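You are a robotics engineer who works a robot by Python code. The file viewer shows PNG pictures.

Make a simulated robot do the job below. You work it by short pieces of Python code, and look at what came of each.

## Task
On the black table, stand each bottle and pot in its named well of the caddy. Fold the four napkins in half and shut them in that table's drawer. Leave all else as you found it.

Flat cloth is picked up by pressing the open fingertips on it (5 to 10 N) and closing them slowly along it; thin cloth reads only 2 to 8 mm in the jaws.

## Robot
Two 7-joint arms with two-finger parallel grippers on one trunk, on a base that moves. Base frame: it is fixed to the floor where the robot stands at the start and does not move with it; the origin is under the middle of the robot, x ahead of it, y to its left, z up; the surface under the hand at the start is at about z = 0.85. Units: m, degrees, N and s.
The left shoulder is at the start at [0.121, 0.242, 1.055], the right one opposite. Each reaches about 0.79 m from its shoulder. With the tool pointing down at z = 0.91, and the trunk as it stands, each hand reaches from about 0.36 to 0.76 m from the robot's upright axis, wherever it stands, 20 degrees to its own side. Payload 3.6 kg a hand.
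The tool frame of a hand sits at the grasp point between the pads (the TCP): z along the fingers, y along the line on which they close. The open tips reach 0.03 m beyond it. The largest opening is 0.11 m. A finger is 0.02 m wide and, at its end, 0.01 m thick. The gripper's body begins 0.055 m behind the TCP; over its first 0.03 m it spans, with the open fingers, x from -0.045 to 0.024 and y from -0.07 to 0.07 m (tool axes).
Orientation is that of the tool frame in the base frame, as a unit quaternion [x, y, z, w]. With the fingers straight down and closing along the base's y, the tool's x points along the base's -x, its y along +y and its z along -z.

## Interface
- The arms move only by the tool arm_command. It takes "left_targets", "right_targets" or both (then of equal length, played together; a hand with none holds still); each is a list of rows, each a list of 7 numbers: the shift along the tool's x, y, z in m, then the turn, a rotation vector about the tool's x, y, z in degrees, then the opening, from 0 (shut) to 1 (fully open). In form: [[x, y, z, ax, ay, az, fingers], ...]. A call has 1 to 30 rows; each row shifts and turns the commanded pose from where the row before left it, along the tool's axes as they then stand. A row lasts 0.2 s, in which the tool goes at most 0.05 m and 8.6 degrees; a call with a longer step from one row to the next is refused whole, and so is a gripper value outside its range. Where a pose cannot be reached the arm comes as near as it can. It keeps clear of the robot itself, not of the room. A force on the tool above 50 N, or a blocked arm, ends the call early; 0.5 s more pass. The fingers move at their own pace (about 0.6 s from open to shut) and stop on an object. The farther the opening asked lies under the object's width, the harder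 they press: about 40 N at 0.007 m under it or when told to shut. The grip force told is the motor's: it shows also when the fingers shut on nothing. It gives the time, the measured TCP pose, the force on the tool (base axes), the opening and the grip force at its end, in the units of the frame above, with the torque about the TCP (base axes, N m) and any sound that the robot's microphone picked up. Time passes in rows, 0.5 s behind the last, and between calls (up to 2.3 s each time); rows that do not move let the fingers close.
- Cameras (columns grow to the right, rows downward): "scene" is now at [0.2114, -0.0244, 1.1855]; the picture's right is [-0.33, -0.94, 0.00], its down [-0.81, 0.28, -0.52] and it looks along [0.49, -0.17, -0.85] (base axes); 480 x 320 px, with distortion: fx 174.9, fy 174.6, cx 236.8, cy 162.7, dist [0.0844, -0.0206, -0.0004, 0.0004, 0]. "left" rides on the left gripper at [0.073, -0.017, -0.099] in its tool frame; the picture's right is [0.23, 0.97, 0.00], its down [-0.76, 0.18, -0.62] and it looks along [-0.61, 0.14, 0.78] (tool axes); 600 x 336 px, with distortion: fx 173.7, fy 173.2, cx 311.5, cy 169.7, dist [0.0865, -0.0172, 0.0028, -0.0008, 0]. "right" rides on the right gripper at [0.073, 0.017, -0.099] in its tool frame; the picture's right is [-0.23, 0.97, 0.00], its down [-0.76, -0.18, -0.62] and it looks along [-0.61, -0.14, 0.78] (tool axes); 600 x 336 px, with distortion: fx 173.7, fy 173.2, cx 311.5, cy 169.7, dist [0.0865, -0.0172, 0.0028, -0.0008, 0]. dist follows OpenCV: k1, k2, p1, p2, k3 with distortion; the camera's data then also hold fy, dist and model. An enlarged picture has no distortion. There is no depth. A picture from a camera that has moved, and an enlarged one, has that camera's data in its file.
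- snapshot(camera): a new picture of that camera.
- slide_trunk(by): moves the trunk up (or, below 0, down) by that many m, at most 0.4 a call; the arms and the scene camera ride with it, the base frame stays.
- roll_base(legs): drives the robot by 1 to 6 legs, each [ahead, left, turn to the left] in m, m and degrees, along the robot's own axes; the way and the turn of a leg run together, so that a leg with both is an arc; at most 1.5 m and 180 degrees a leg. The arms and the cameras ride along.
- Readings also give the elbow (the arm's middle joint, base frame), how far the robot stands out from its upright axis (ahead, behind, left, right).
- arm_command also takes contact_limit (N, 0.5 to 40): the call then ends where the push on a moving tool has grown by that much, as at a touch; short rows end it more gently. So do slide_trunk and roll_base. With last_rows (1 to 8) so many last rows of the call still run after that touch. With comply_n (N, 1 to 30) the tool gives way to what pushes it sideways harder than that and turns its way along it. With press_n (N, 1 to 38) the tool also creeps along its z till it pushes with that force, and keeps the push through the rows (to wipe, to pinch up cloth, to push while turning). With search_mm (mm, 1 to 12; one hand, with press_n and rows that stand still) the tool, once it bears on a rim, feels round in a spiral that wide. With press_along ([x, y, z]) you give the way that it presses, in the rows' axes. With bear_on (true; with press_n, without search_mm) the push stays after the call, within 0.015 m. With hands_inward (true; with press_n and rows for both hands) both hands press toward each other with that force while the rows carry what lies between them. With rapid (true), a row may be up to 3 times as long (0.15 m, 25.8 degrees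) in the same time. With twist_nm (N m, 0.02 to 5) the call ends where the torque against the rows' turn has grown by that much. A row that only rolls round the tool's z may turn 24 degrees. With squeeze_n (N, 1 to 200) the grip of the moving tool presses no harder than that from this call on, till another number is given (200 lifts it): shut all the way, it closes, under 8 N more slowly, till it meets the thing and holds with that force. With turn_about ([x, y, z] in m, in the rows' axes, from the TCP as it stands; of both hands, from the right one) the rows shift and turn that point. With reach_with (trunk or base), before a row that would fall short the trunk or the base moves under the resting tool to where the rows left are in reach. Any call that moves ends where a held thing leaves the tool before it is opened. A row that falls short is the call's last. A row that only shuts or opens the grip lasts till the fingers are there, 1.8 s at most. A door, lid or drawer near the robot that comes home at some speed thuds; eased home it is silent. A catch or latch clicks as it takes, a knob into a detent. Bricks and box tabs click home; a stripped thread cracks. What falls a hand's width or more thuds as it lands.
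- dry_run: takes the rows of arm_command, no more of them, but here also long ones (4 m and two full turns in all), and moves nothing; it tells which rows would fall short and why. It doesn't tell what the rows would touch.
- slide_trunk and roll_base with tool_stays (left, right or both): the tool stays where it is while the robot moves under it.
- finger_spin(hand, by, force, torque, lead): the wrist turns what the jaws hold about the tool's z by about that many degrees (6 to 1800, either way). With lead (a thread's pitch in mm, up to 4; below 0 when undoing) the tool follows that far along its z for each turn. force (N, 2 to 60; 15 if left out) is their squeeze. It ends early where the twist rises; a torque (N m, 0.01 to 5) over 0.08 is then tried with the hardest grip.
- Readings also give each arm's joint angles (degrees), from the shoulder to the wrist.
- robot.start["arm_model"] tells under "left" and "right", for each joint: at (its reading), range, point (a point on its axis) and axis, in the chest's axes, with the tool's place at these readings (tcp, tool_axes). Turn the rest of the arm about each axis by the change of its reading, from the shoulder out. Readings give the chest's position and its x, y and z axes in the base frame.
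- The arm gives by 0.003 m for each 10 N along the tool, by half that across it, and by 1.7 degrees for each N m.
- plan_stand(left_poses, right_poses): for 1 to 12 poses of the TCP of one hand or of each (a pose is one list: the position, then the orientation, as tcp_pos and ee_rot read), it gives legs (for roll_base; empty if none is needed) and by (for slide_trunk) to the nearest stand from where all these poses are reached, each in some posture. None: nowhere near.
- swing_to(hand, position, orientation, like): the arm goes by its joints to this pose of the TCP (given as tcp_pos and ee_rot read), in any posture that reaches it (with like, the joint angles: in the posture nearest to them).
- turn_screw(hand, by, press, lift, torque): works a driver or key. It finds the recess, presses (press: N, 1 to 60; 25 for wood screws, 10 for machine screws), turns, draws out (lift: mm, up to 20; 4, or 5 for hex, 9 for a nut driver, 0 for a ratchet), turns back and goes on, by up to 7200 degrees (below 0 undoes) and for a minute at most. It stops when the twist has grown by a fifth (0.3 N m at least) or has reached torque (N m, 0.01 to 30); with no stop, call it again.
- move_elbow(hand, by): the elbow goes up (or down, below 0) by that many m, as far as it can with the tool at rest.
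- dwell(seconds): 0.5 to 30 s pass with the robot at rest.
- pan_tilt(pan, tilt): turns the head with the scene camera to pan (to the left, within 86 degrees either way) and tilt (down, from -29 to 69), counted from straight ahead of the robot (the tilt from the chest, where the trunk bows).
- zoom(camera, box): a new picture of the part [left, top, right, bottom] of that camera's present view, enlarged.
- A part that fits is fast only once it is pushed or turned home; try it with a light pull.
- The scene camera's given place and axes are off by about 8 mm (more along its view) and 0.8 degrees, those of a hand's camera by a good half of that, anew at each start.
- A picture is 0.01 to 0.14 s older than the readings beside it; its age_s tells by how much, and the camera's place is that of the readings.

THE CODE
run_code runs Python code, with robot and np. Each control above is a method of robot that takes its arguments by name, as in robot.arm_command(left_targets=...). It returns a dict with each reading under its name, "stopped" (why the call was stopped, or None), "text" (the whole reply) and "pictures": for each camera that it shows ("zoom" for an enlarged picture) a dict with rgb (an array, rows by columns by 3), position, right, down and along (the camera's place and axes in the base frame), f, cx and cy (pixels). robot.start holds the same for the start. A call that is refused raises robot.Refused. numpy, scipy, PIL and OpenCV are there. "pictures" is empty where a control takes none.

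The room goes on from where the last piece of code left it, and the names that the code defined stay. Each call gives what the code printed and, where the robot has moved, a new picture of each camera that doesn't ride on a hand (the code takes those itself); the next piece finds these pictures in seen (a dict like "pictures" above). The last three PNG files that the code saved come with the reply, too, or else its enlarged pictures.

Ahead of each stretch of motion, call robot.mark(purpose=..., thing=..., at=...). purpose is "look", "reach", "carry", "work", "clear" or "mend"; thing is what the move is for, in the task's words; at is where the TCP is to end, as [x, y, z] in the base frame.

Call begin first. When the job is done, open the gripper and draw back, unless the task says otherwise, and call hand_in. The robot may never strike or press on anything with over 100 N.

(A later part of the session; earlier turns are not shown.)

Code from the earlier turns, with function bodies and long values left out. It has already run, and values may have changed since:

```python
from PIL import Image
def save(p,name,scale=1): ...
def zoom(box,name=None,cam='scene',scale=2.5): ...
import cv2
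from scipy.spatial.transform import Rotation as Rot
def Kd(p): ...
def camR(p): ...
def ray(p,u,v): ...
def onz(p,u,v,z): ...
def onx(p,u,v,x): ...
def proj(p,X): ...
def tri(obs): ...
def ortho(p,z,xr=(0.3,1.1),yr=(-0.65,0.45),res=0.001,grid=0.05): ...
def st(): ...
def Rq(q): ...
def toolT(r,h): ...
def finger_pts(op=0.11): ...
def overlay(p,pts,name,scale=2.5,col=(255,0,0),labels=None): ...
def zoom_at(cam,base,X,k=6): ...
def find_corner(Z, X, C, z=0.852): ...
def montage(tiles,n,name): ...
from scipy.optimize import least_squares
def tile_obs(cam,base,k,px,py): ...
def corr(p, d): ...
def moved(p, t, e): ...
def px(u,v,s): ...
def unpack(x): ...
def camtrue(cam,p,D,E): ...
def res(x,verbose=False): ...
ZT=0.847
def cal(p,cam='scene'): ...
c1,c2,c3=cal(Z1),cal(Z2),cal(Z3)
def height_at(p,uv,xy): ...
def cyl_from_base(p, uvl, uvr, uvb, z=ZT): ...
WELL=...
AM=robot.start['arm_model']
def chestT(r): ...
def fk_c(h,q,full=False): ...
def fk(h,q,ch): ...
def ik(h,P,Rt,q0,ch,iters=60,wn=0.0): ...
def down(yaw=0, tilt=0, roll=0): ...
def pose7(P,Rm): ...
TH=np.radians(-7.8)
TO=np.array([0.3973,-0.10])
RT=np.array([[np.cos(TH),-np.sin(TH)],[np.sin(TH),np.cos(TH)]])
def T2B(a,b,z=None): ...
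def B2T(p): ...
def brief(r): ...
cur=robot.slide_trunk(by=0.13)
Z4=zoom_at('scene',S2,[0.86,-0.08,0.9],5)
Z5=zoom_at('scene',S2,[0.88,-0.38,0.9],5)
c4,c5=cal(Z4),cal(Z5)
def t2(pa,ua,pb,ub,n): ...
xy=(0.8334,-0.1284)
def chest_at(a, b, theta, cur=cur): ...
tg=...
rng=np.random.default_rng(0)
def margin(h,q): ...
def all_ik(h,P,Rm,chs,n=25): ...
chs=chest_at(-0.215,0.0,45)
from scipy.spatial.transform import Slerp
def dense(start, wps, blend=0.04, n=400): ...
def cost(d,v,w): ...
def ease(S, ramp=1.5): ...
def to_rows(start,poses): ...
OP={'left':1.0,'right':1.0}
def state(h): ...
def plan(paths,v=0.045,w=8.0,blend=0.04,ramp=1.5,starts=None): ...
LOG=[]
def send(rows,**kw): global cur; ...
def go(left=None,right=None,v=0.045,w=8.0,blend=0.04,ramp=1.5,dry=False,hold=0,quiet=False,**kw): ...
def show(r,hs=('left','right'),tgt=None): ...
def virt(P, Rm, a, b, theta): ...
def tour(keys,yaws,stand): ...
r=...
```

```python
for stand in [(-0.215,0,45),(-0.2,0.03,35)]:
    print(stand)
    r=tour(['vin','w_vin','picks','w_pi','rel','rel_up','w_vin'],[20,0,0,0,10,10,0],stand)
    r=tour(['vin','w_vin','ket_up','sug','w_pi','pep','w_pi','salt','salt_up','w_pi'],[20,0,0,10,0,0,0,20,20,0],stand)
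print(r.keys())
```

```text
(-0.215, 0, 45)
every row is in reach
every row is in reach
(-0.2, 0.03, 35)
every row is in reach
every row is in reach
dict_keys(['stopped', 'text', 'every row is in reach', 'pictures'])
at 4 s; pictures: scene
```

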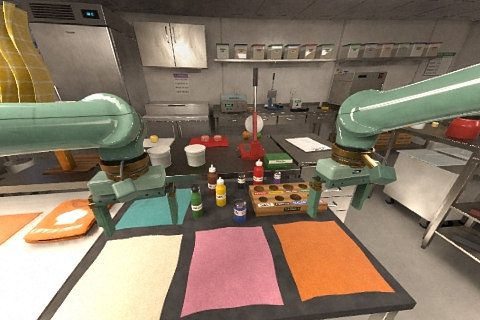

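```python
def leg_to(a,b,theta):
    x0,y0,h0=cur['robot x, y, heading']; d=T2B(a,b)-[x0,y0]; c,s=np.cos(np.radians(h0)),np.sin(np.radians(h0))
    d=np.array([c*d[0]+s*d[1],-s*d[0]+c*d[1]]); th=np.radians(np.degrees(TH)+theta-h0)
    V=np.eye(2) if abs(th)<1e-4 else np.array([[np.sin(th),-(1-np.cos(th))],[1-np.cos(th),np.sin(th)]])/th
    w=np.linalg.solve(V,d); return [float(w[0]),float(w[1]),float(np.degrees(th))]
leg=leg_to(-0.21,0.015,42); print(leg,T2B(-0.21,0.015))
robot.mark(purpose='reach', thing='vinegar bottle', at=[0.761,-0.091,1.103])
cur=robot.roll_base(legs=[leg]); brief(cur)
cur=robot.pan_tilt(pan=-48,tilt=36)
print(B2T(cur['robot x, y, heading']))
S3=robot.snapshot(camera='scene')['pictures']['scene']; R1=robot.snapshot(camera='right')['pictures']['right']
save(S3,'s.png',2.5); save(R1,'r.png',2)
```

```text
[0.1694816988580761, -0.11224690358086155, 34.1] [ 0.1913 -0.0566]
t 6.4 stopped None base [0.1905, -0.0582, 33.7] chest [0.2344, -0.0292, 1.1905] out [0.56, 0.32, 0.39, 0.52]
  left [0.5669, 0.2956, 1.1069] [-0.293, 0.956, 0.002, 0.003] F [-0.2, -0.3, 0.0] T [0.03, -0.02, 0.0] op 0.11 0.1 q [123.0, 20.5, -105.3, 86.5, 145.4, -103.4, 94.4]
  right [0.76, -0.0948, 1.1043] [-0.289, 0.957, -0.004, -0.003] F [0.0, 0.2, 0.1] T [-0.02, 0.01, 0.01] op 0.11 0.1 q [-16.3, 139.0, 16.3, 105.7, 153.0, -78.4, 47.3]
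[-0.2108  0.0133]
at 8 s; pictures: scene, s.png, r.png
```

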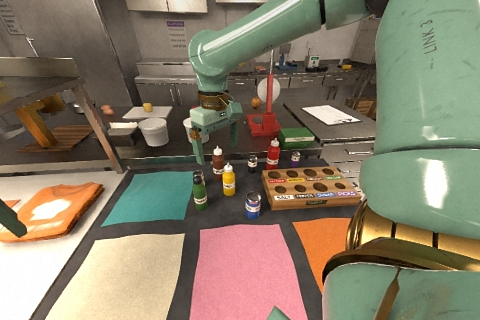

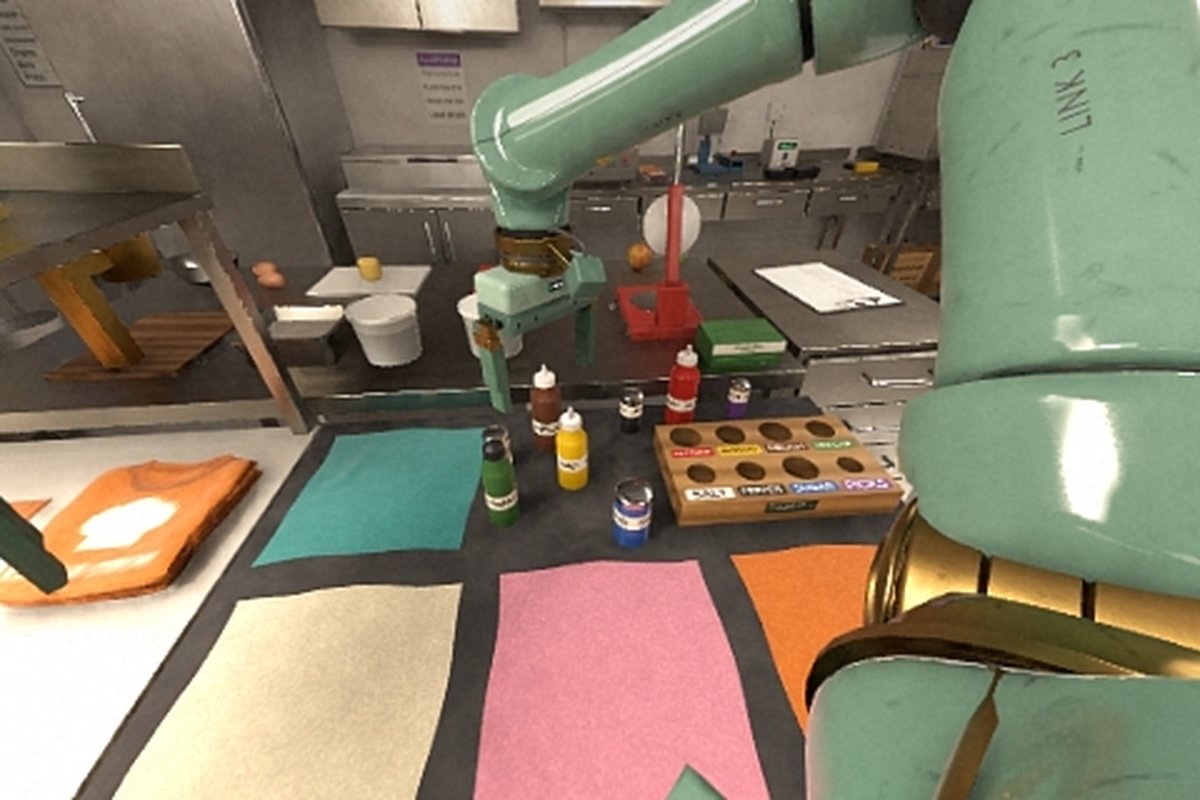

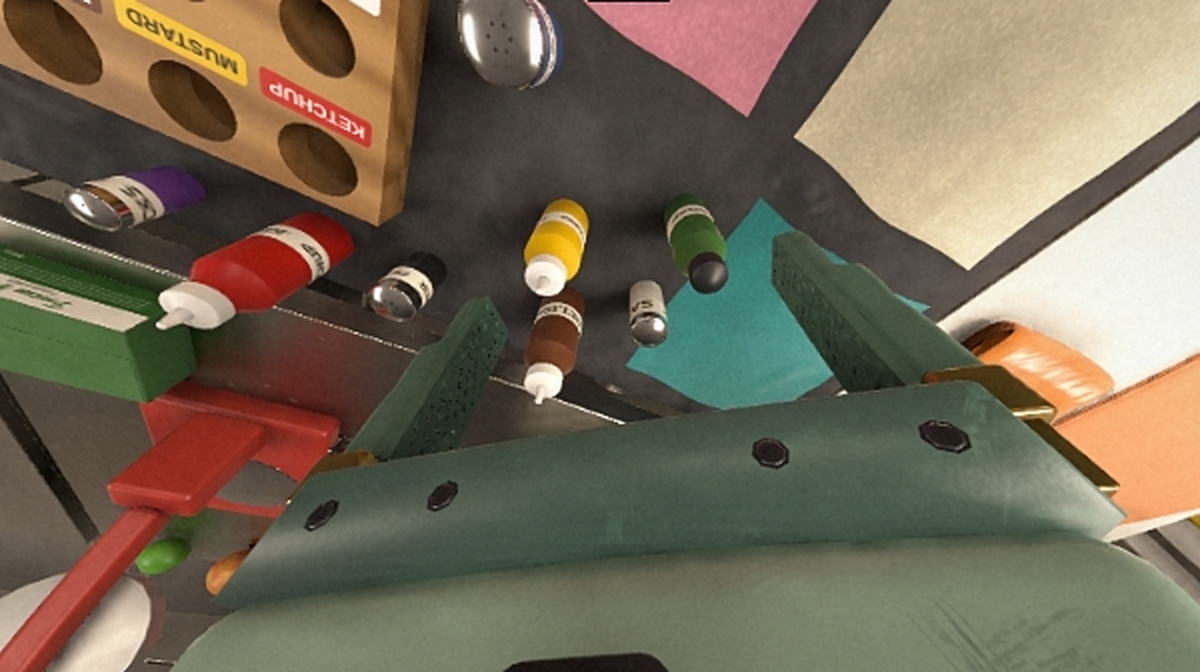

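```python
ZC=0.8895
# x,y, body radius, body top, cap radius, cap bottom, cap top, total height (heights above the foot)
IT={'vinegar':[0.7828,-0.0215,0.020,0.091,0.0133,0.117,0.132,0.138],
'mustard':[0.832,-0.1287,0.022,0.082,0.0147,0.107,0.119,0.139],
'relish':[0.925,-0.106,0.024,0.096,0.016,0.121,0.133,0.154],
'ketchup':[0.9327,-0.3447,0.024,0.096,0.016,0.121,0.133,0.154],
'pepper':[0.9337,-0.2528,0.019,0.063,0.019,0.063,0.074,0.079],
'sugar':[0.7135,-0.1853,0.023,0.072,0.023,0.072,0.083,0.088],
'picks':[0.923,-0.4483,0.016,0.061,0.016,0.061,0.072,0.077],
'salt':[0.8775,-0.0222,0.019,0.063,0.019,0.063,0.074,0.079]}
ang=np.linspace(0,2*np.pi,73)
def circ(c,r): return np.stack([c[0]+r*np.cos(ang),c[1]+r*np.sin(ang),np.full(len(ang),c[2])],1)
def item_curves(n,foot=None):
    x,y,rb,hb,rc,c0,c1_,H=IT[n]; f=np.array([x,y,ZT]) if foot is None else np.array(foot)
    return [circ(f,rb),circ(f+[0,0,hb],rb),circ(f+[0,0,c0],rc),circ(f+[0,0,c1_],rc),circ(f+[0,0,H],0.002)]
def draw(p,curves,name=None,scale=2,col=(0,255,255)):
    im=cv2.resize(np.ascontiguousarray(p['rgb']),None,fx=scale,fy=scale,interpolation=cv2.INTER_CUBIC)
    for c in curves:
        uv=proj(p,c)
        for u,v in uv:
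            if u>-1000: cv2.circle(im,(int(round((u+0.5)*scale-0.5)),int(round((v+0.5)*scale-0.5))),1,col,-1)
    if name: Image.fromarray(im).save(name)
    return im
allc=lambda: sum([item_curves(n) for n in IT],[])+[circ([w[0],w[1],ZC],w[2]/2) for w in WELL.values()]
Za=zoom([245,85,385,210],None,'right'); Zb=zoom([20,0,290,175],None,'right'); Zc=zoom([185,135,370,225])
draw(cal(Za,'right'),allc(),'a.png',2.5); draw(cal(Zb,'right'),allc(),'b.png',2.5); draw(cal(Zc),allc(),'c.png',3)
print(Za['rgb'].shape,Zb['rgb'].shape,Zc['rgb'].shape)
```

```text
(332, 600, 3) (332, 600, 3) (320, 480, 3)
at 8 s; pictures: a.png, b.png, c.png
```

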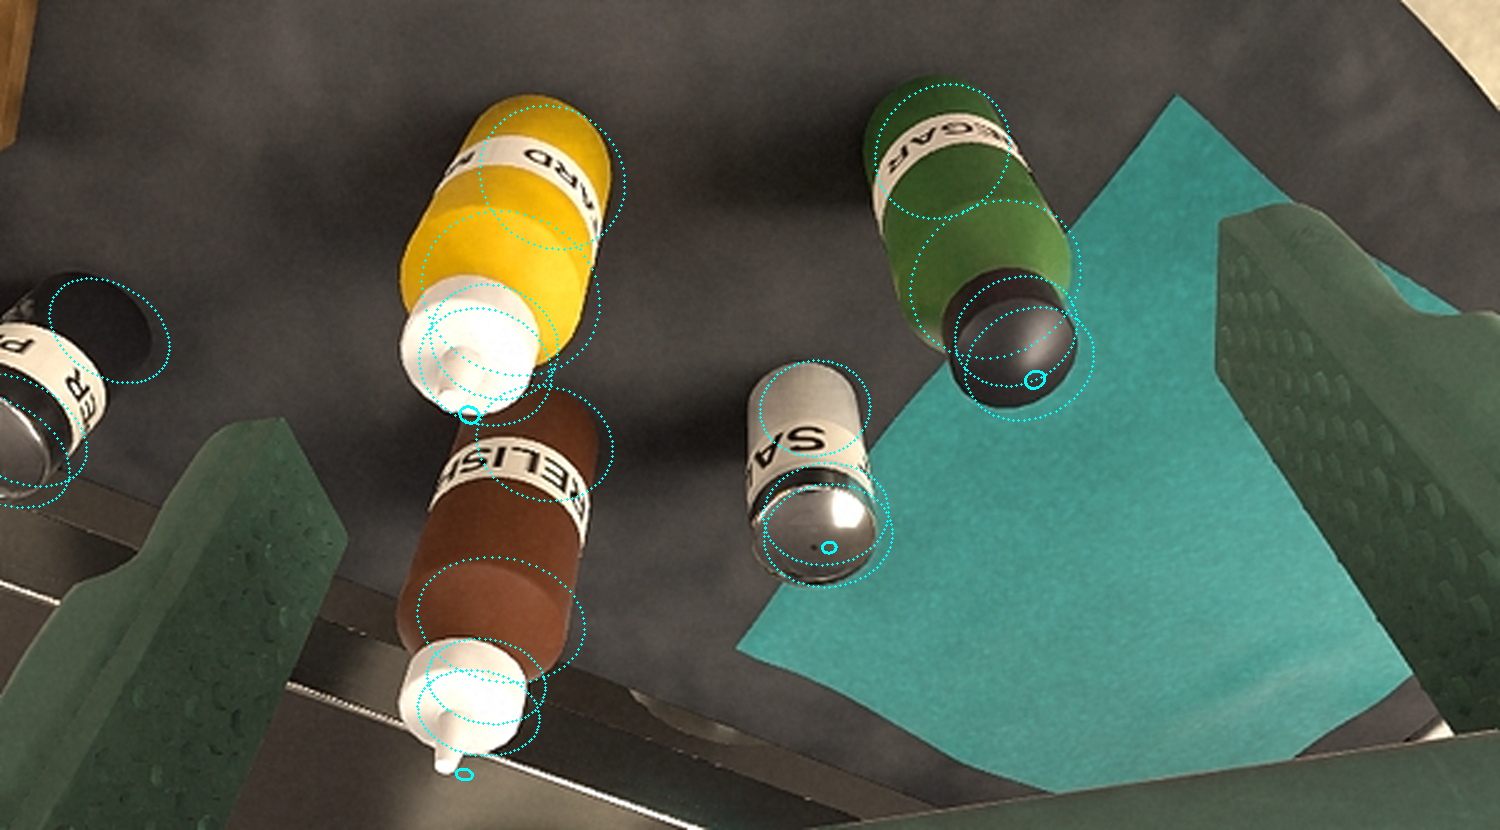

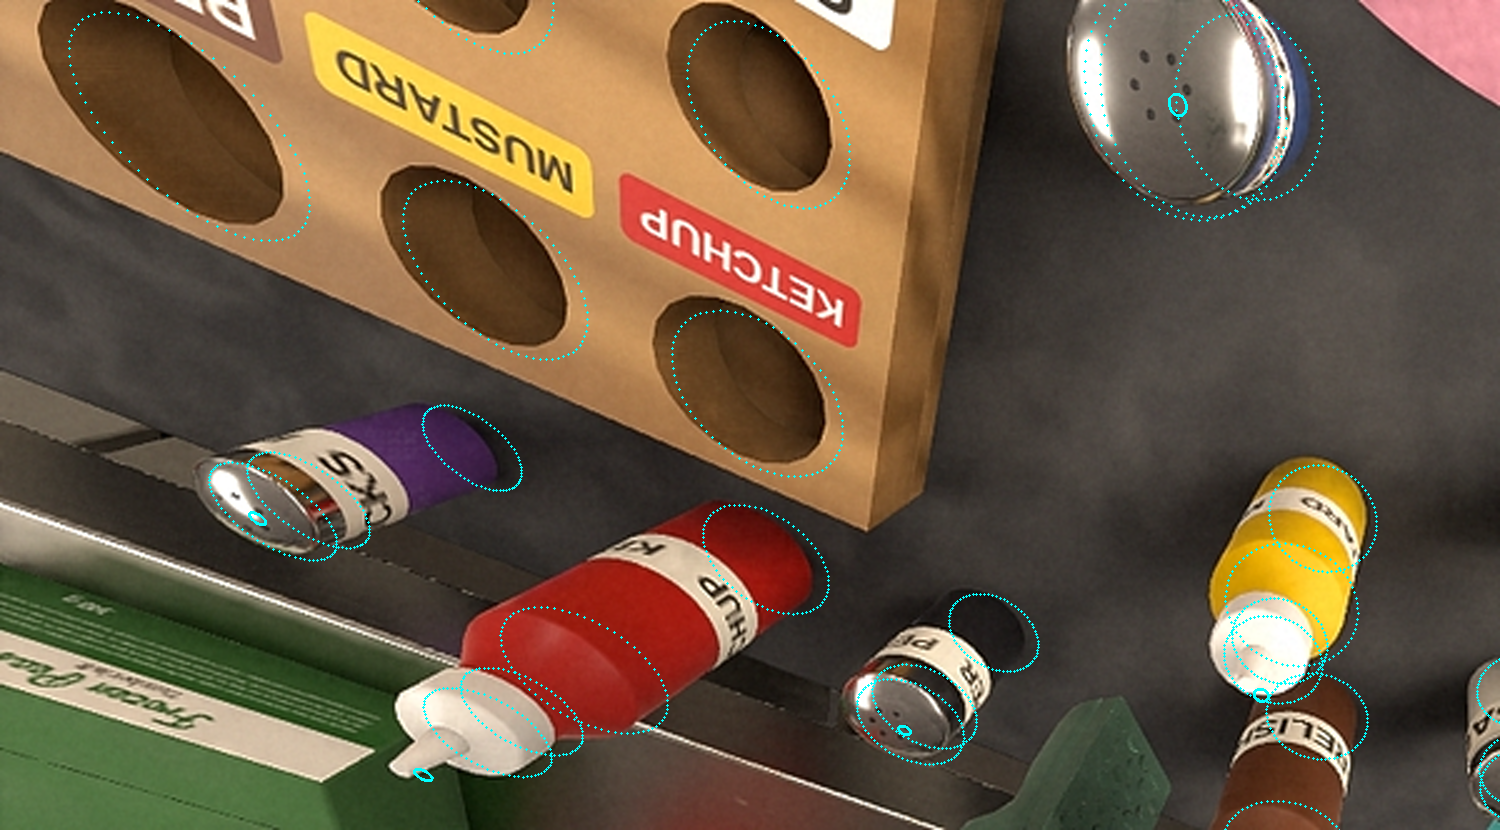

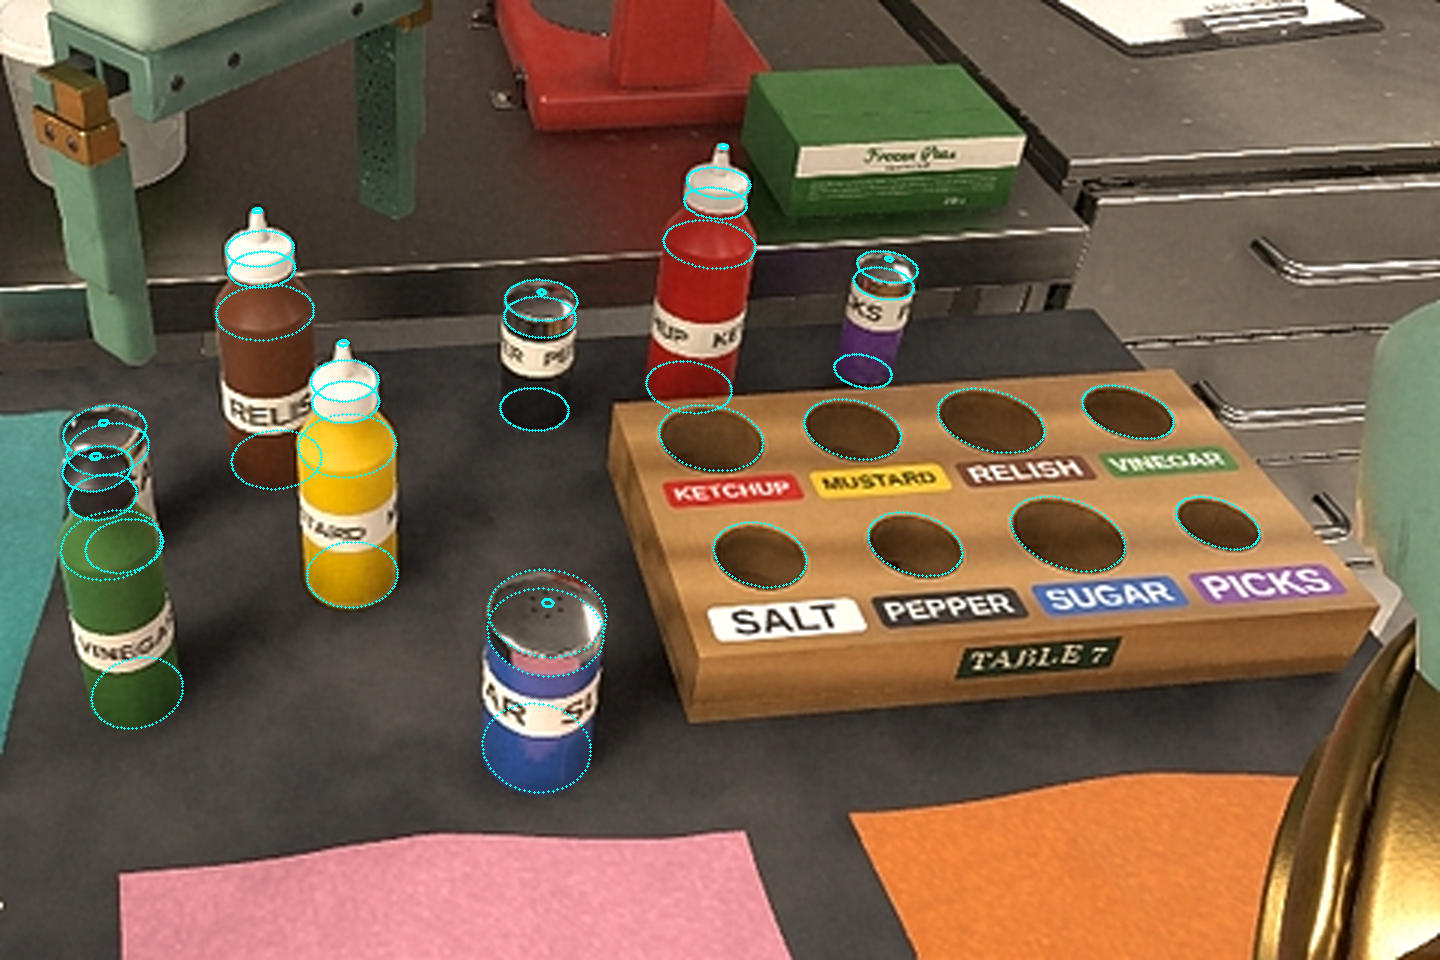

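```python
from scipy.spatial import cKDTree
from scipy.ndimage import map_coordinates
def profile(n):
    x,y,rb,hb,rc,c0,c1_,H=IT[n]
    if n in('pepper','sugar','picks','salt'): return [(0,rb),(hb,rb),(c1_,rb),(c1_+(H-c1_)*0.6,rb*0.7),(H,rb*0.2)]
    if n=='vinegar': return [(0,rb),(hb,rb),(c0,rc*0.92),(c0,rc),(c1_,rc),(H,0.003)]
    return [(0,rb),(hb,rb),(c0,rc*0.92),(c0,rc),(c1_,rc),(c1_,0.005),(H,0.0025)]
A2=np.linspace(0,2*np.pi,180,endpoint=False)
def rings(n,foot,axis=(0,0,1)):
    pr=profile(n); ax=np.array(axis,float); ax/=np.linalg.norm(ax); e1=np.cross([0,1,0],ax); e1/=np.linalg.norm(e1); e2=np.cross(ax,e1)
    out=[];hs=[]
    for (h0,r0),(h1,r1) in zip(pr[:-1],pr[1:]):
        m=max(2,int(np.hypot(h1-h0,r1-r0)/0.0015))
        for t in np.linspace(0,1,m):
            h=h0+(h1-h0)*t; r=r0+(r1-r0)*t
            out.append(foot+h*ax+r*(np.cos(A2)[:,None]*e1+np.sin(A2)[:,None]*e2)); hs.append(h)
    return np.array(out),np.array(hs)
def outline(p,n,foot,axis=(0,0,1),step=3):
    Rg,hs=rings(n,np.array(foot,float),axis); uv=proj(p,Rg.reshape(-1,3)).reshape(len(Rg),-1,2); H,W=p['rgb'].shape[:2]; k=4; pad=60
    m=np.zeros(((H+2*pad)*k,(W+2*pad)*k),np.uint8)
    for i in range(len(Rg)-1):
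        pts=np.vstack([uv[i],uv[i+1]])
        if (pts<-5000).any(): continue
        cv2.fillConvexPoly(m,cv2.convexHull(np.round((pts+pad)*k*16).astype(np.int32)),1,shift=4)
    cs,_=cv2.findContours(m,cv2.RETR_EXTERNAL,cv2.CHAIN_APPROX_NONE); c=max(cs,key=len)[:,0,:]/k-pad
    tg_=np.roll(c,-6,0)-np.roll(c,6,0); nr=np.stack([-tg_[:,1],tg_[:,0]],1); nr/=np.linalg.norm(nr,axis=1)[:,None]+1e-9
    c=c[::step*k]; nr=nr[::step*k]
    d,i=cKDTree(uv.reshape(-1,2)).query(c); X=Rg.reshape(-1,3)[i]; hh=np.repeat(hs,len(A2))[i]
    ok=(c[:,0]>3)&(c[:,0]<W-4)&(c[:,1]>3)&(c[:,1]<H-4)
    return X[ok],nr[ok],hh[ok]
def edges(p,uv,nr,k,sign=0):
    im=cv2.GaussianBlur(np.sqrt(p['rgb'].astype(np.float32)+8),(0,0),0.9); s=np.arange(-k-1,k+1.01,0.25)
    U=uv[:,0,None]+nr[:,0,None]*s; V=uv[:,1,None]+nr[:,1,None]*s
    pr=np.stack([map_coordinates(im[...,c],[V,U],order=1,mode='nearest') for c in range(3)],-1)
    df=pr[:,8:]-pr[:,:-8]; g=np.linalg.norm(df,axis=2); sc=s[4:-4]
    if sign: g=np.maximum(sign*df.sum(2),0)/1.7
    i=(g*np.exp(-0.5*(sc/(1.2*k))**2)).argmax(1); ii=np.arange(len(uv))
    wgt=np.maximum(g-0.7*g[ii,i][:,None],0)*(np.abs(sc[None]-sc[i][:,None])<1.6)
    off=(wgt*sc).sum(1)/(wgt.sum(1)+1e-9)
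    return uv+nr*off[:,None],g[ii,i]
def hand_mask(p,h,op,r=None):
    t,Rm=toolT(r or cur,h); H,W=p['rgb'].shape[:2]; m=np.zeros((H,W),np.uint8)
    def box(x0,x1,y0,y1,z0,z1):
        g=np.array([[x,y,z] for x in np.linspace(x0,x1,4) for y in np.linspace(y0,y1,12) for z in np.linspace(z0,z1,6)]); uv=proj(p,g@Rm.T+t); uv=uv[(uv>-5000).all(1)&(np.abs(uv)<2e4).all(1)]
        if len(uv)>2: cv2.fillConvexPoly(m,cv2.convexHull(uv.astype(np.int32)),1)
    for s in(-1,1):
        box(-0.0115,0.0115,s*(op/2-0.001),s*(op/2+0.012),-0.055,0.0315); box(-0.0115,0.0115,s*(op/2-0.001),s*(op/2+0.018),-0.055,0.012)
    box(-0.03,0.025,-0.056,0.056,-0.09,-0.054)
    return m
def fit_item(ps,n,foot,free=(1,1,0),ks=(14,8,4,3),hr=(0,1),masks=None,tilt=False,axis=(0,0,1),name=None,zsig=0.003):
    foot0=np.array(foot,float); foot=foot0.copy(); ax=np.array(axis,float)
    for k in ks:
        dat=[]
        for j,p in enumerate(ps):
            X,nr,hh=outline(p,n,foot,ax); uv=proj(p,X); ok=(hh>=hr[0])&(hh<=hr[1])
            if masks and masks[j] is not None:
                iu=np.clip(np.round(uv).astype(int),0,np.array(masks[j].shape[::-1])-1); ok&=masks[j][iu[:,1],iu[:,0]]==0
            X,nr,hh,uv=X[ok],nr[ok],hh[ok],uv[ok]; e,g=edges(p,uv,nr,k); dat.append((p,X,nr,hh,e,np.clip(g/1.5,0,1)))
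        def f(x):
            d=x[:3]*free; R=[]
            for p,X,nr,hh,e,w in dat:
                Y=X+d+(hh[:,None]*np.r_[x[3:5],0] if tilt else 0); R.append(((proj(p,Y)-e)*nr).sum(1)*w)
            R.append([(foot[2]+d[2]-foot0[2])/zsig*2]); R.append((ax[:2]+x[3:5]-np.array(axis[:2]))/0.03); R.append(x*0.1)
            return np.concatenate(R)
        s=least_squares(f,np.zeros(5),loss='cauchy',f_scale=max(0.7,k/5),x_scale=0.001)
        foot=foot+s.x[:3]*free
        if tilt: ax=ax+np.r_[s.x[3:5],0]
    rr=np.abs(s.fun[:-8]); info='n=%d med=%.2f in=%.2f'%(len(rr),np.median(rr),np.mean(rr<1))
    if name:
        ims=[draw(p,[outline(p,n,foot,ax)[0]],None,2) for p in ps]; w=max(i.shape[1] for i in ims)
        Image.fromarray(np.vstack([np.pad(i,((0,0),(0,w-i.shape[1]),(0,0))) for i in ims])).save(name)
    return foot,ax,info
def fit_wells(ps,names,x0=np.zeros(3),ks=(14,8,4,3),masks=None,zsig=0.003,name=None,yaw=False):
    sh=np.array(x0,float); th=0; cen=np.mean([WELL[n][:2] for n in names],0)
    def mv(X,sh,th):
        Y=X+sh; Y[:,0]-=th*(X[:,1]-cen[1]); Y[:,1]+=th*(X[:,0]-cen[0]); return Y
    for k in ks:
        dat=[]
        for j,p in enumerate(ps):
            H,W=p['rgb'].shape[:2]
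            for n in names:
                w=WELL[n]; X=circ([w[0],w[1],ZC],w[2]/2)[:-1]; uv=proj(p,mv(X,sh,th))
                if (uv<-5000).any(): continue
                t_=np.roll(uv,-1,0)-np.roll(uv,1,0); nr=np.stack([-t_[:,1],t_[:,0]],1); nr/=np.linalg.norm(nr,axis=1)[:,None]
                nr*=np.sign(((uv-uv.mean(0))*nr).sum(1))[:,None]
                ok=(uv[:,0]>4)&(uv[:,0]<W-5)&(uv[:,1]>4)&(uv[:,1]<H-5)
                if masks and masks[j] is not None:
                    iu=np.clip(np.round(uv).astype(int),0,[W-1,H-1]); ok&=masks[j][iu[:,1],iu[:,0]]==0
                if ok.sum()<4: continue
                e,g=edges(p,uv[ok],nr[ok],k,1); dat.append((p,X[ok],nr[ok],e,np.clip(g/1.0,0,1)))
        def f(x):
            R=[((proj(p,mv(X,x[:3],x[3]*yaw))-e)*nr).sum(1)*w for p,X,nr,e,w in dat]
            return np.concatenate(R+[[(x[2]-x0[2])/zsig*2,x[3]/0.01]])
        s=least_squares(f,np.r_[sh,th],loss='cauchy',f_scale=max(0.7,k/5),x_scale=0.001); sh=s.x[:3]; th=s.x[3]*yaw
    rr=np.abs(s.fun[:-2]); info='n=%d med=%.2f in=%.2f yaw=%.2f'%(len(rr),np.median(rr),np.mean(rr<1),np.degrees(th))
    if name:
        ims=[draw(p,[mv(circ([*WELL[n][:2],ZC],WELL[n][2]/2),sh,th) for n in names],None,2) for p in ps]; w=max(i.shape[1] for i in ims)
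        Image.fromarray(np.vstack([np.pad(i,((0,0),(0,w-i.shape[1]),(0,0))) for i in ims])).save(name)
    return sh,info
za,zb=cal(Za,'right'),cal(Zb,'right')
print(fit_wells([zb],['ketchup','mustard','relish','salt','pepper'],x0=np.array([0,-0.004,0.]),name='a.png',zsig=0.01,yaw=True))
print(fit_wells([c1],list(WELL),ks=(3,2),zsig=0.01), fit_wells([cal(Zc)],list(WELL),ks=(3,2),zsig=0.01))
for n in('vinegar','mustard','salt'):
    f0=np.array([IT[n][0],IT[n][1],ZT]); f,ax,info=fit_item([za],n,f0+[0,-0.004,0],free=(1,1,1),name='b.png' if n=='vinegar' else 'c.png'); print(n,f-f0,info)
```

```text
(array([-0.0025, -0.0046,  0.0007]), 'n=280 med=0.27 in=1.00 yaw=-0.03')
(array([ 0.0004, -0.0005, -0.001 ]), 'n=576 med=0.18 in=1.00 yaw=0.00') (array([-0.001 ,  0.0001, -0.0008]), 'n=576 med=0.15 in=1.00 yaw=0.00')
vinegar [-0.0012 -0.0043 -0.0006] n=106 med=0.27 in=0.83
mustard [-0.0016 -0.0047  0.0004] n=103 med=0.30 in=0.87
salt [ 0.0038 -0.0029 -0.0035] n=75 med=0.29 in=0.79
at 8 s; pictures: a.png, b.png, c.png
```

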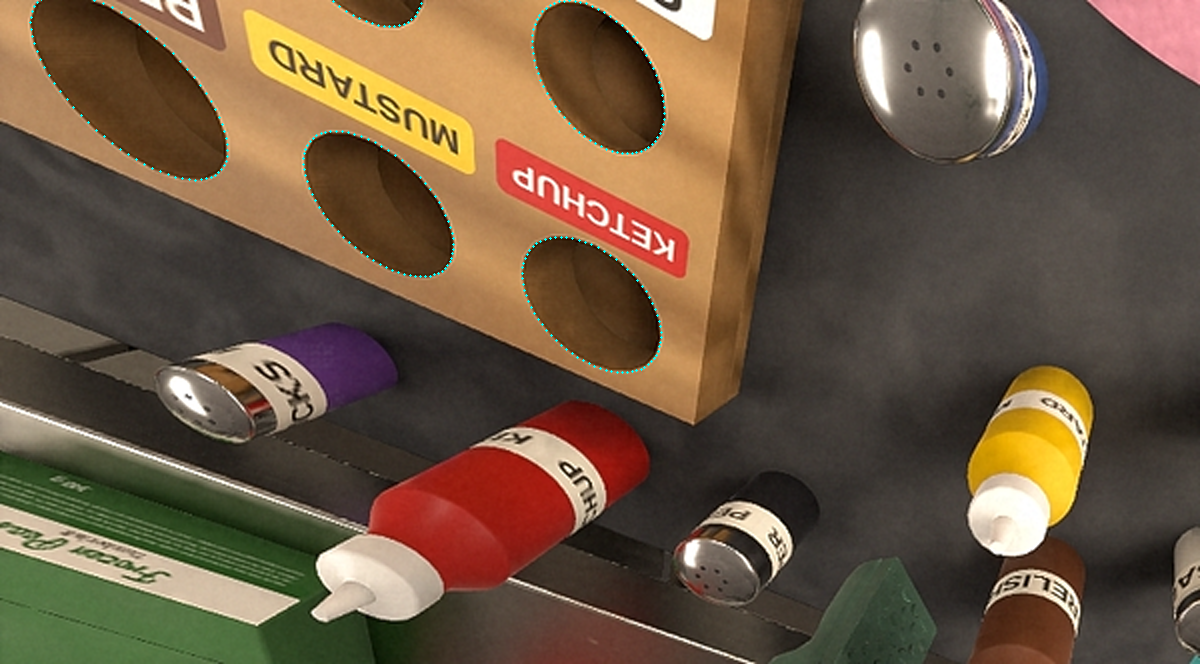

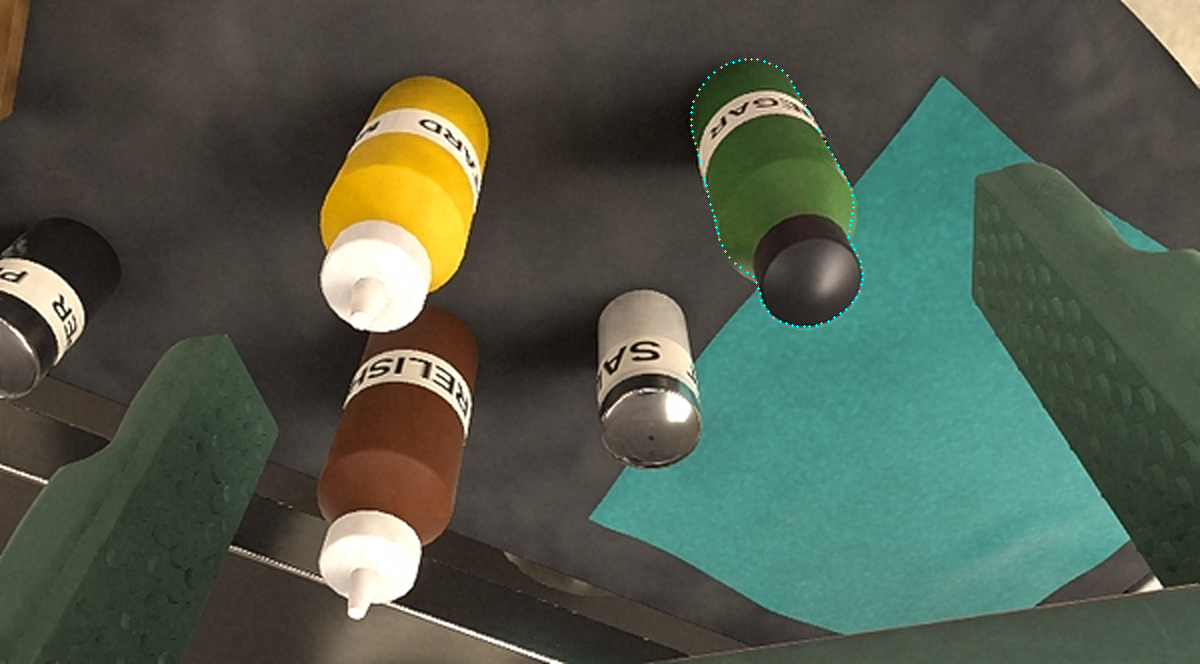

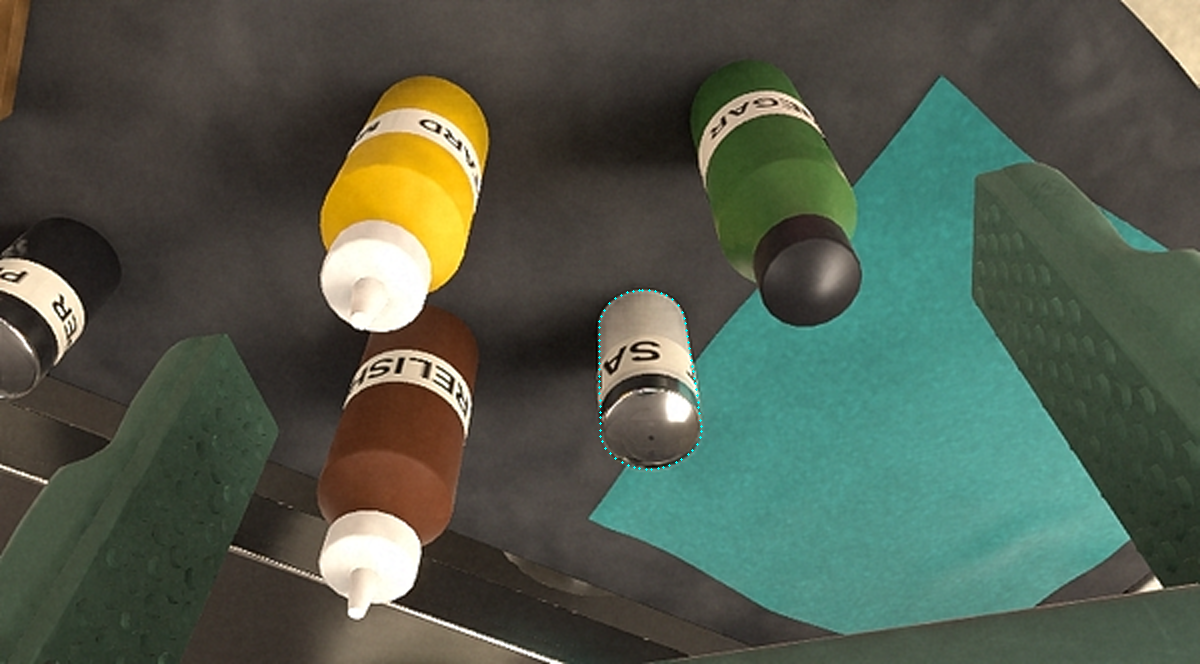

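```python
IT['salt'][0:2]=[0.8805,-0.021]
OFF=np.array([-0.0015,-0.0044,0.0])   # told minus true, right hand
HG={'vinegar':0.099,'mustard':0.092,'relish':0.106,'ketchup':0.106,'pepper':0.079,'salt':0.079,'sugar':0.087,'picks':0.077}
def Y(y): return down(-7.8+y)
def snap(cam): return robot.snapshot(camera=cam)['pictures'][cam]
def look(h,X,k=3):
    base=snap(h); Z=zoom_at(h,cal(base,h),X,k); return cal(Z,h),cal(base,h)
def see_item(n,h='right',k=2.6,name='a.png'):
    f0=np.array([IT[n][0],IT[n][1],ZT]); z,b=look(h,f0+OFF+[0,0,IT[n][7]*0.6],k)
    f,ax,info=fit_item([z],n,f0+OFF,free=(1,1,1),masks=[hand_mask(z,h,cur[h+'_opening'])],name=name,ks=(20,12,6,3),zsig=0.001)
    print(n,'foot (told)',f,'offset',f-f0,info); return f
n='vinegar'; P=np.array([IT[n][0],IT[n][1],ZT+HG[n]])+OFF
robot.mark(purpose='reach', thing='vinegar bottle', at=list(map(float,P)))
r=go(right=[(P+[0,0,0.11],Y(18),0.7),(P+[0,0,0.062],Y(15),0.68)])
f=see_item(n)
```

```text
t 10.1 stopped None chest [0.2345, -0.0287, 1.1906]
  right [ 0.7807 -0.0258  1.0083] tab [0.3698 0.1255] err mm [-0.6  0.1  0.3] deg [0.22 0.13 0.02] F [0.0, 0.1, 0.3] T [-0.01, 0.0, 0.01] op 0.0739 0.1 q [-44. 138.  36.  98. 138. -74.  83.]
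  >> right joints allow a turn about the tool's z of: [100.0, -270.0]
vinegar foot (told) [ 0.7813 -0.0261  0.8465] offset [-0.0015 -0.0046 -0.0005] n=158 med=0.58 in=0.63
at 10 s; pictures: scene, a.png
```

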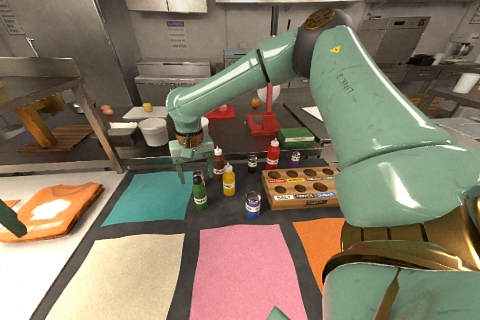

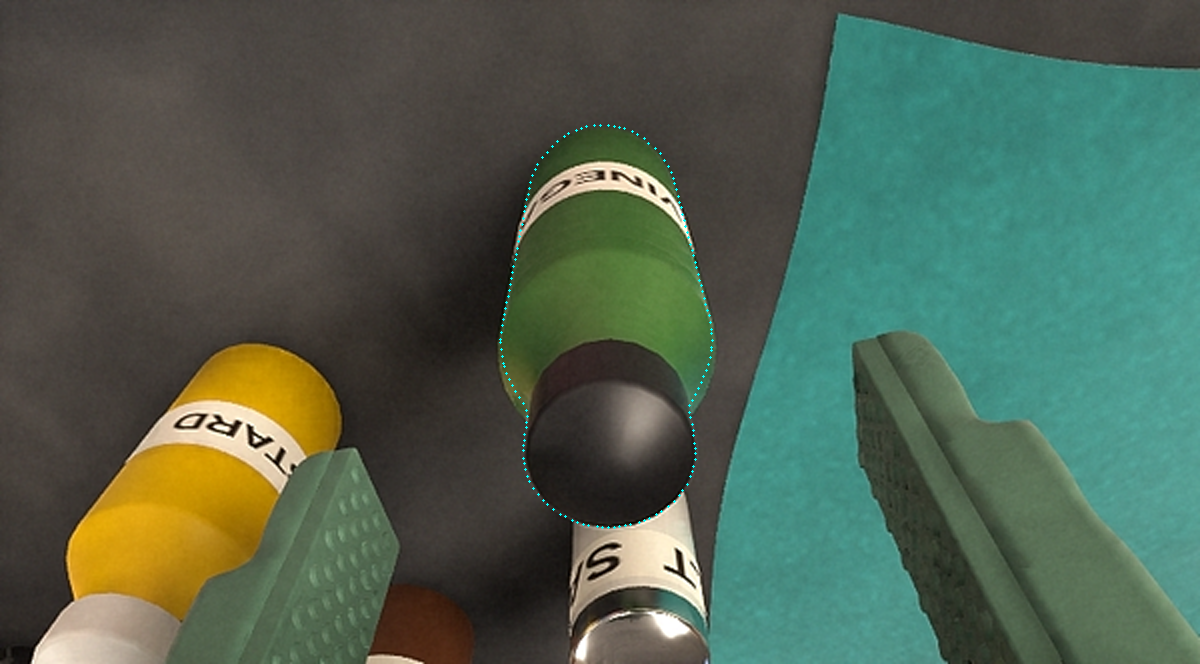

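```python
def grasp(n,f,yaw,h='right',sq=22):
    P=np.array(f)+[0,0,HG[n]]; t,_=toolT(cur,h)
    starts,out=plan({h:[(np.r_[P[:2],t[2]-0.4*(t[2]-P[2])],Y(yaw),None),(P,Y(yaw),(2*IT[n][2]+0.018)/0.11)]},v=0.03)
    rows=to_rows(starts[h],out[h])+[[0,0,0,0,0,0,0.0]]
    r=send({h:rows},squeeze_n=sq); show(r,[h],{h:out[h][-1]}); return r
r=grasp(n,f,15)
def held(n,foot,h='right',name='a.png',k=3.2,hr=(0,0.06)):
    z,b=look(h,np.array(foot)+[0,0,0.03],k)
    return z,b
z,b=held(n,f)
fb,ax,info=fit_item([z],n,f,free=(1,1,0),masks=[hand_mask(z,'right',cur['right_opening'])],name='a.png',ks=(10,6,3),hr=(0,0.085),tilt=True)
t,Rm=toolT(cur,'right'); print(fb,ax,info,'foot in tool',Rm.T@(fb-t),Rm.T@ax)
save(b,'b.png',2)
```

```text
t 12.4 stopped None chest [0.2343, -0.0287, 1.1915]
  right [ 0.7815 -0.0256  0.9464] tab [0.3705 0.1259] err mm [0.2 0.5 0.9] deg [-0.23 -0.01 -0.09] F [1.2, 1.1, 2.0] T [0.02, -0.12, 0.02] op 0.0393 18.9 q [-53. 138.  37.  97. 129. -67.  84.]
  >> right joints allow a turn about the tool's z of: [90.0, -260.0]
[ 0.7814 -0.0264  0.8465] [-0.0432  0.002   1.    ] n=96 med=0.27 in=0.84 foot in tool [ 0.0001 -0.0004  0.0999] [ 0.0429  0.0033 -1.    ]
at 12 s; pictures: scene, a.png, b.png
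```

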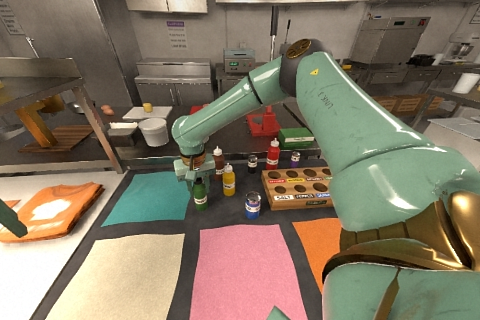

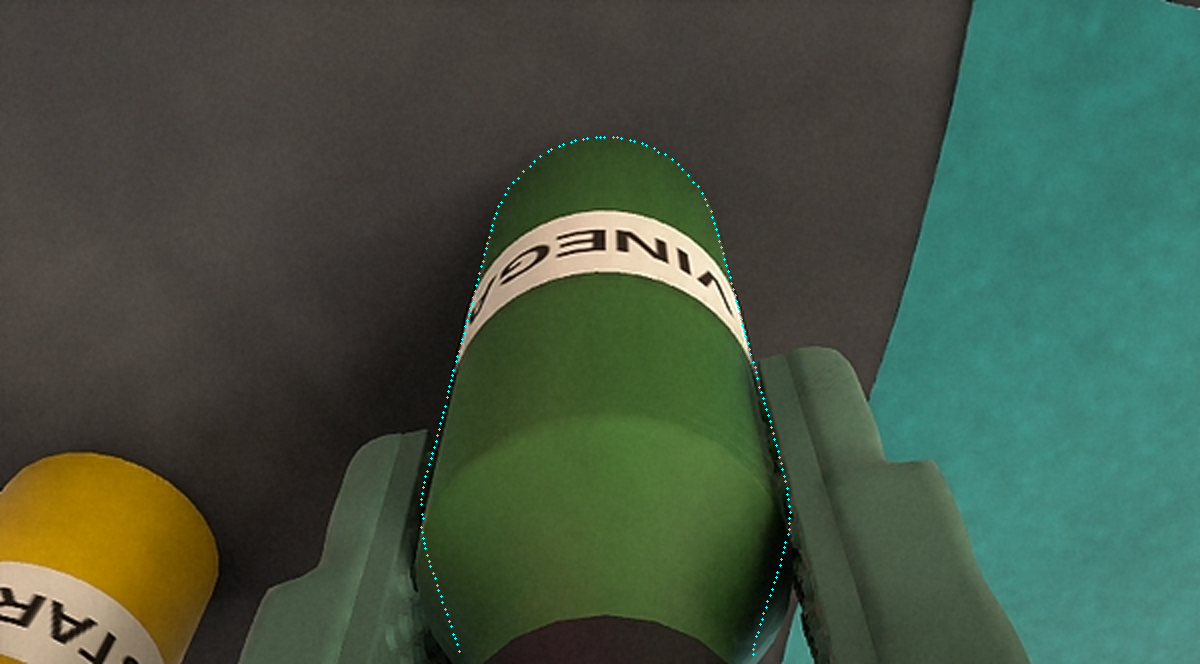

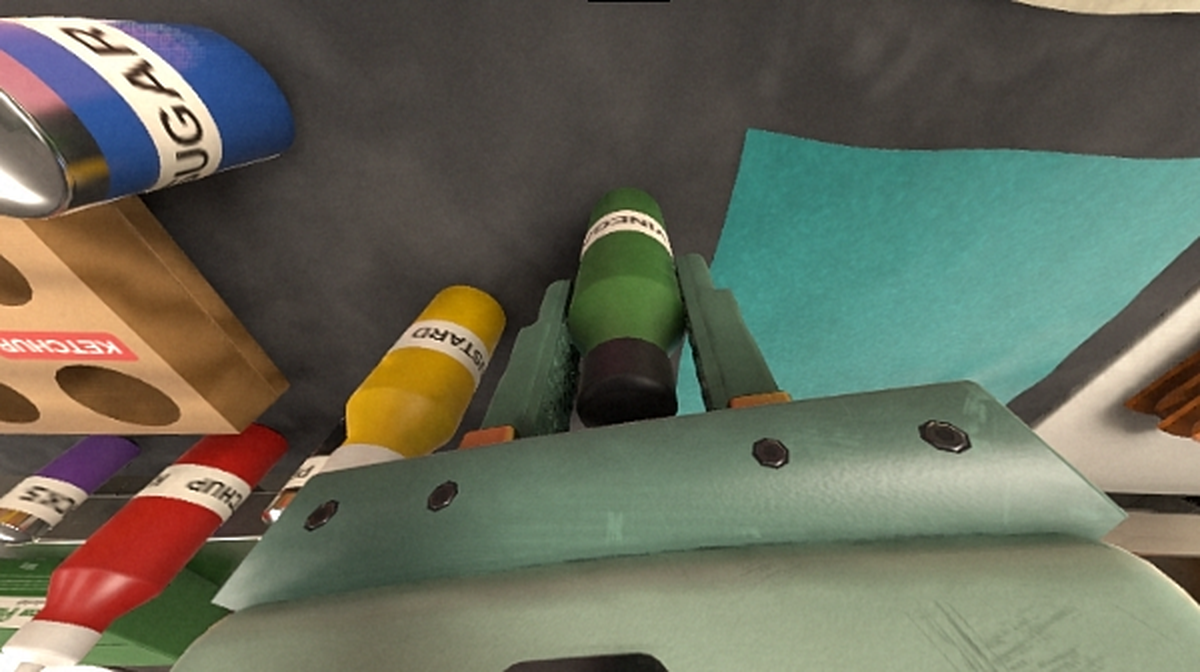

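```python
POS={n:np.array([IT[n][0],IT[n][1],ZT]) for n in IT}
def boxpts(x0,x1,y0,y1,z0,z1,d=0.005):
    g=np.stack(np.meshgrid(*[np.linspace(a,b,max(2,int(abs(b-a)/d)+2)) for a,b in((x0,x1),(y0,y1),(z0,z1))],indexing='ij'),-1)
    m=np.ones(g.shape[:3],bool); m[1:-1,1:-1,1:-1]=False; return g[m]
def hand_cloud(h,op):
    s=1 if h=='right' else -1; c=[]
    for k in(-1,1):
        c+=[boxpts(-0.01,0.01,k*op/2,k*(op/2+0.01),0.01,0.03,0.003),boxpts(-0.01,0.01,k*op/2,k*(op/2+0.016),-0.06,0.01,0.004)]
    c+=[boxpts(-0.045,0.024,-0.06,0.06,-0.11,-0.055),boxpts(-0.045,0.045,-0.045,0.045,-0.22,-0.11,0.01),boxpts(0.055,0.105,s*0.017-0.025,s*0.017+0.025,-0.135,-0.078)]
    return np.vstack(c)
def clearance(h,poses,heldn=None,foot_t=None,skip=(),op=None):
    obs={n:rings(n,POS[n])[0][::2,::6].reshape(-1,3) for n in IT if n!=heldn and n not in skip}
    cad=boxpts(0.329,0.498,-0.41,-0.11,ZT,ZC); obs['caddy']=np.c_[(cad[:,:2]@RT.T)+TO,cad[:,2]]
    trees={n:cKDTree(o) for n,o in obs.items()}; best={n:(9,0) for n in obs}
    fine=[]
    for (p0,R0_,o0),(p1,R1_,o1) in zip(poses[:-1],poses[1:]):
        for t in (0,0.33,0.67): fine.append((p0+(p1-p0)*t,R0_ if t<0.5 else R1_,o0+(o1-o0)*t))
    fine.append(poses[-1])
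    for i,(p,Rm,o) in enumerate(fine):
        c=hand_cloud(h,op if op else o*0.11)
        if heldn: c=np.vstack([c,rings(heldn,np.zeros(3))[0][::3,::8].reshape(-1,3)*[1,1,-1]+foot_t])
        c=c@Rm.T+p-OFF; c=c[c[:,2]<1.06]
        if not len(c): continue
        for n,tr in trees.items():
            d=tr.query(c,distance_upper_bound=0.04)[0].min()
            if d<best[n][0]: best[n]=(round(float(d),4),round(i/3,1))
    return {n:v for n,v in best.items() if v[0]<0.04}
def check(h,path,heldn=None,foot_t=None,skip=(),op=None,**kw):
    starts,out=plan({h:path},**kw); print('clearance',clearance(h,[starts[h]]+out[h],heldn,foot_t,skip,op))
    rows=to_rows(starts[h],out[h]); r=robot.dry_run(**{h+'_targets':rows[:30]}); print(len(rows),'rows;',r['text'])
    return 'every row is in reach' in r['text']
FT=np.array([0.0001,-0.0004,0.0999])
def over_well(n,yaw,gap=0.009,off=None):
    off=OFF if off is None else off
    return np.array([*WELL[n][:2],ZC+gap])+off-Y(yaw)@FT
t,_=toolT(cur,'right'); Pw=over_well(n,-5,off=np.array([-0.0025,-0.0046,0]))
path=[(t+[0,0,0.108],Y(15),None,0.035),(T2B(0.375,-0.08,t[2]+0.108),Y(8),None,0.08),(Pw+[0,0,0.035],Y(-5),None,0.03),(Pw,Y(-5),None)]
ok=check('right',path,n,FT,op=0.04)
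```

```text
clearance {'mustard': (0.0265, 5.3), 'sugar': (0.0258, 6.7), 'caddy': (0.009, 16.0)}
16 rows; every row is in reach
at 12 s; pictures: scene
```

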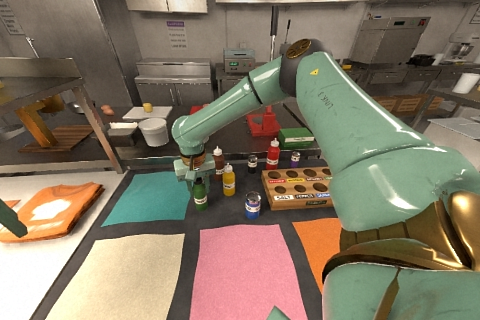

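```python
robot.mark(purpose='carry', thing='vinegar bottle', at=[float(Pw[0]),float(Pw[1]),0.959])
Pw=over_well(n,-5,0.011,off=np.array([-0.0025,-0.0046,0])); path[-1]=(Pw,Y(-5),None)
r=go(right=path)
def body_mask(z,n,foot,grow=3):
    Rg,hs=rings(n,np.array(foot)); uv=proj(z,Rg.reshape(-1,3)); uv=uv[(uv>-5000).all(1)]; m=np.zeros(z['rgb'].shape[:2],np.uint8)
    cv2.fillConvexPoly(m,cv2.convexHull(uv.astype(np.int32)),1); return cv2.dilate(m,np.ones((2*grow+1,)*2,np.uint8))
INW=[]
def see_well(n,h='right',name='a.png'):
    t,Rm=toolT(cur,h); f0=t+Rm@FT; op=cur[h+'_opening']
    z,b=look(h,f0,4.5); zw=cal(zoom_at(h,b,np.array([*WELL[n][:2],ZC])-np.r_[RT@[0.02,0],0],1.5),h)
    fb,ax,info=fit_item([z],n,f0,free=(1,1,0),masks=[hand_mask(z,h,op)],ks=(10,6,3),hr=(0,0.022))
    def msk(p):
        m=hand_mask(p,h,op)|body_mask(p,n,fb)
        for k in IT:
            if k!=n and np.linalg.norm(POS[k][:2]-t[:2])<0.25: m|=body_mask(p,k,POS[k]+OFF,5)
        return m
    sh,info2=fit_wells([zw],[k for k in WELL if k not in INW],x0=OFF.copy(),masks=[msk(zw)],zsig=0.01,ks=(16,8,4,3))
    sh2,info3=fit_wells([z],[n],x0=sh.copy(),masks=[msk(z)],zsig=0.00005,ks=(6,4,3))
    wc=np.array([*WELL[n][:2],ZC])+sh2
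    print('foot',fb,'in tool',Rm.T@(fb-t),info); print('all wells',sh,info2,'| this well',sh2,info3); print('to go',wc-fb)
    a=draw(z,[outline(z,n,fb)[0],circ(wc,WELL[n][2]/2)],None,2); c=draw(zw,[circ(np.array([*WELL[k][:2],ZC])+sh,WELL[k][2]/2) for k in WELL],None,2)
    Image.fromarray(np.vstack([a,c])).save(name); return wc-fb,sh
dv,sh=see_well(n)
save(zoom_at('scene',cal(snap('scene')),[*WELL[n][:2],0.92],6),'b.png',2)
```

```text
t 16.0 stopped None chest [0.2344, -0.0288, 1.1905]
  right [ 0.8093 -0.5334  1.001 ] tab [ 0.467  -0.3735] err mm [ 0.1 -0.7  0.6] deg [-0.13 -0.1   0.06] F [-0.2, -0.1, -1.0] T [0.02, -0.02, 0.01] op 0.0393 20.0 q [ -27.   72.   61.   69.  117. -135.   59.]
  >> right joints allow a turn about the tool's z of: [120.0, -240.0]
foot [ 0.8088 -0.5334  0.9011] in tool [0.0007 0.     0.0999] n=90 med=0.42 in=0.88
all wells [-0.0026  0.     -0.0002] n=234 med=0.32 in=0.94 yaw=0.00 | this well [-0.0015 -0.0001 -0.0002] n=32 med=0.27 in=1.00 yaw=0.00
to go [ 0.0012  0.0048 -0.0118]
at 16 s; pictures: scene, a.png, b.png
```

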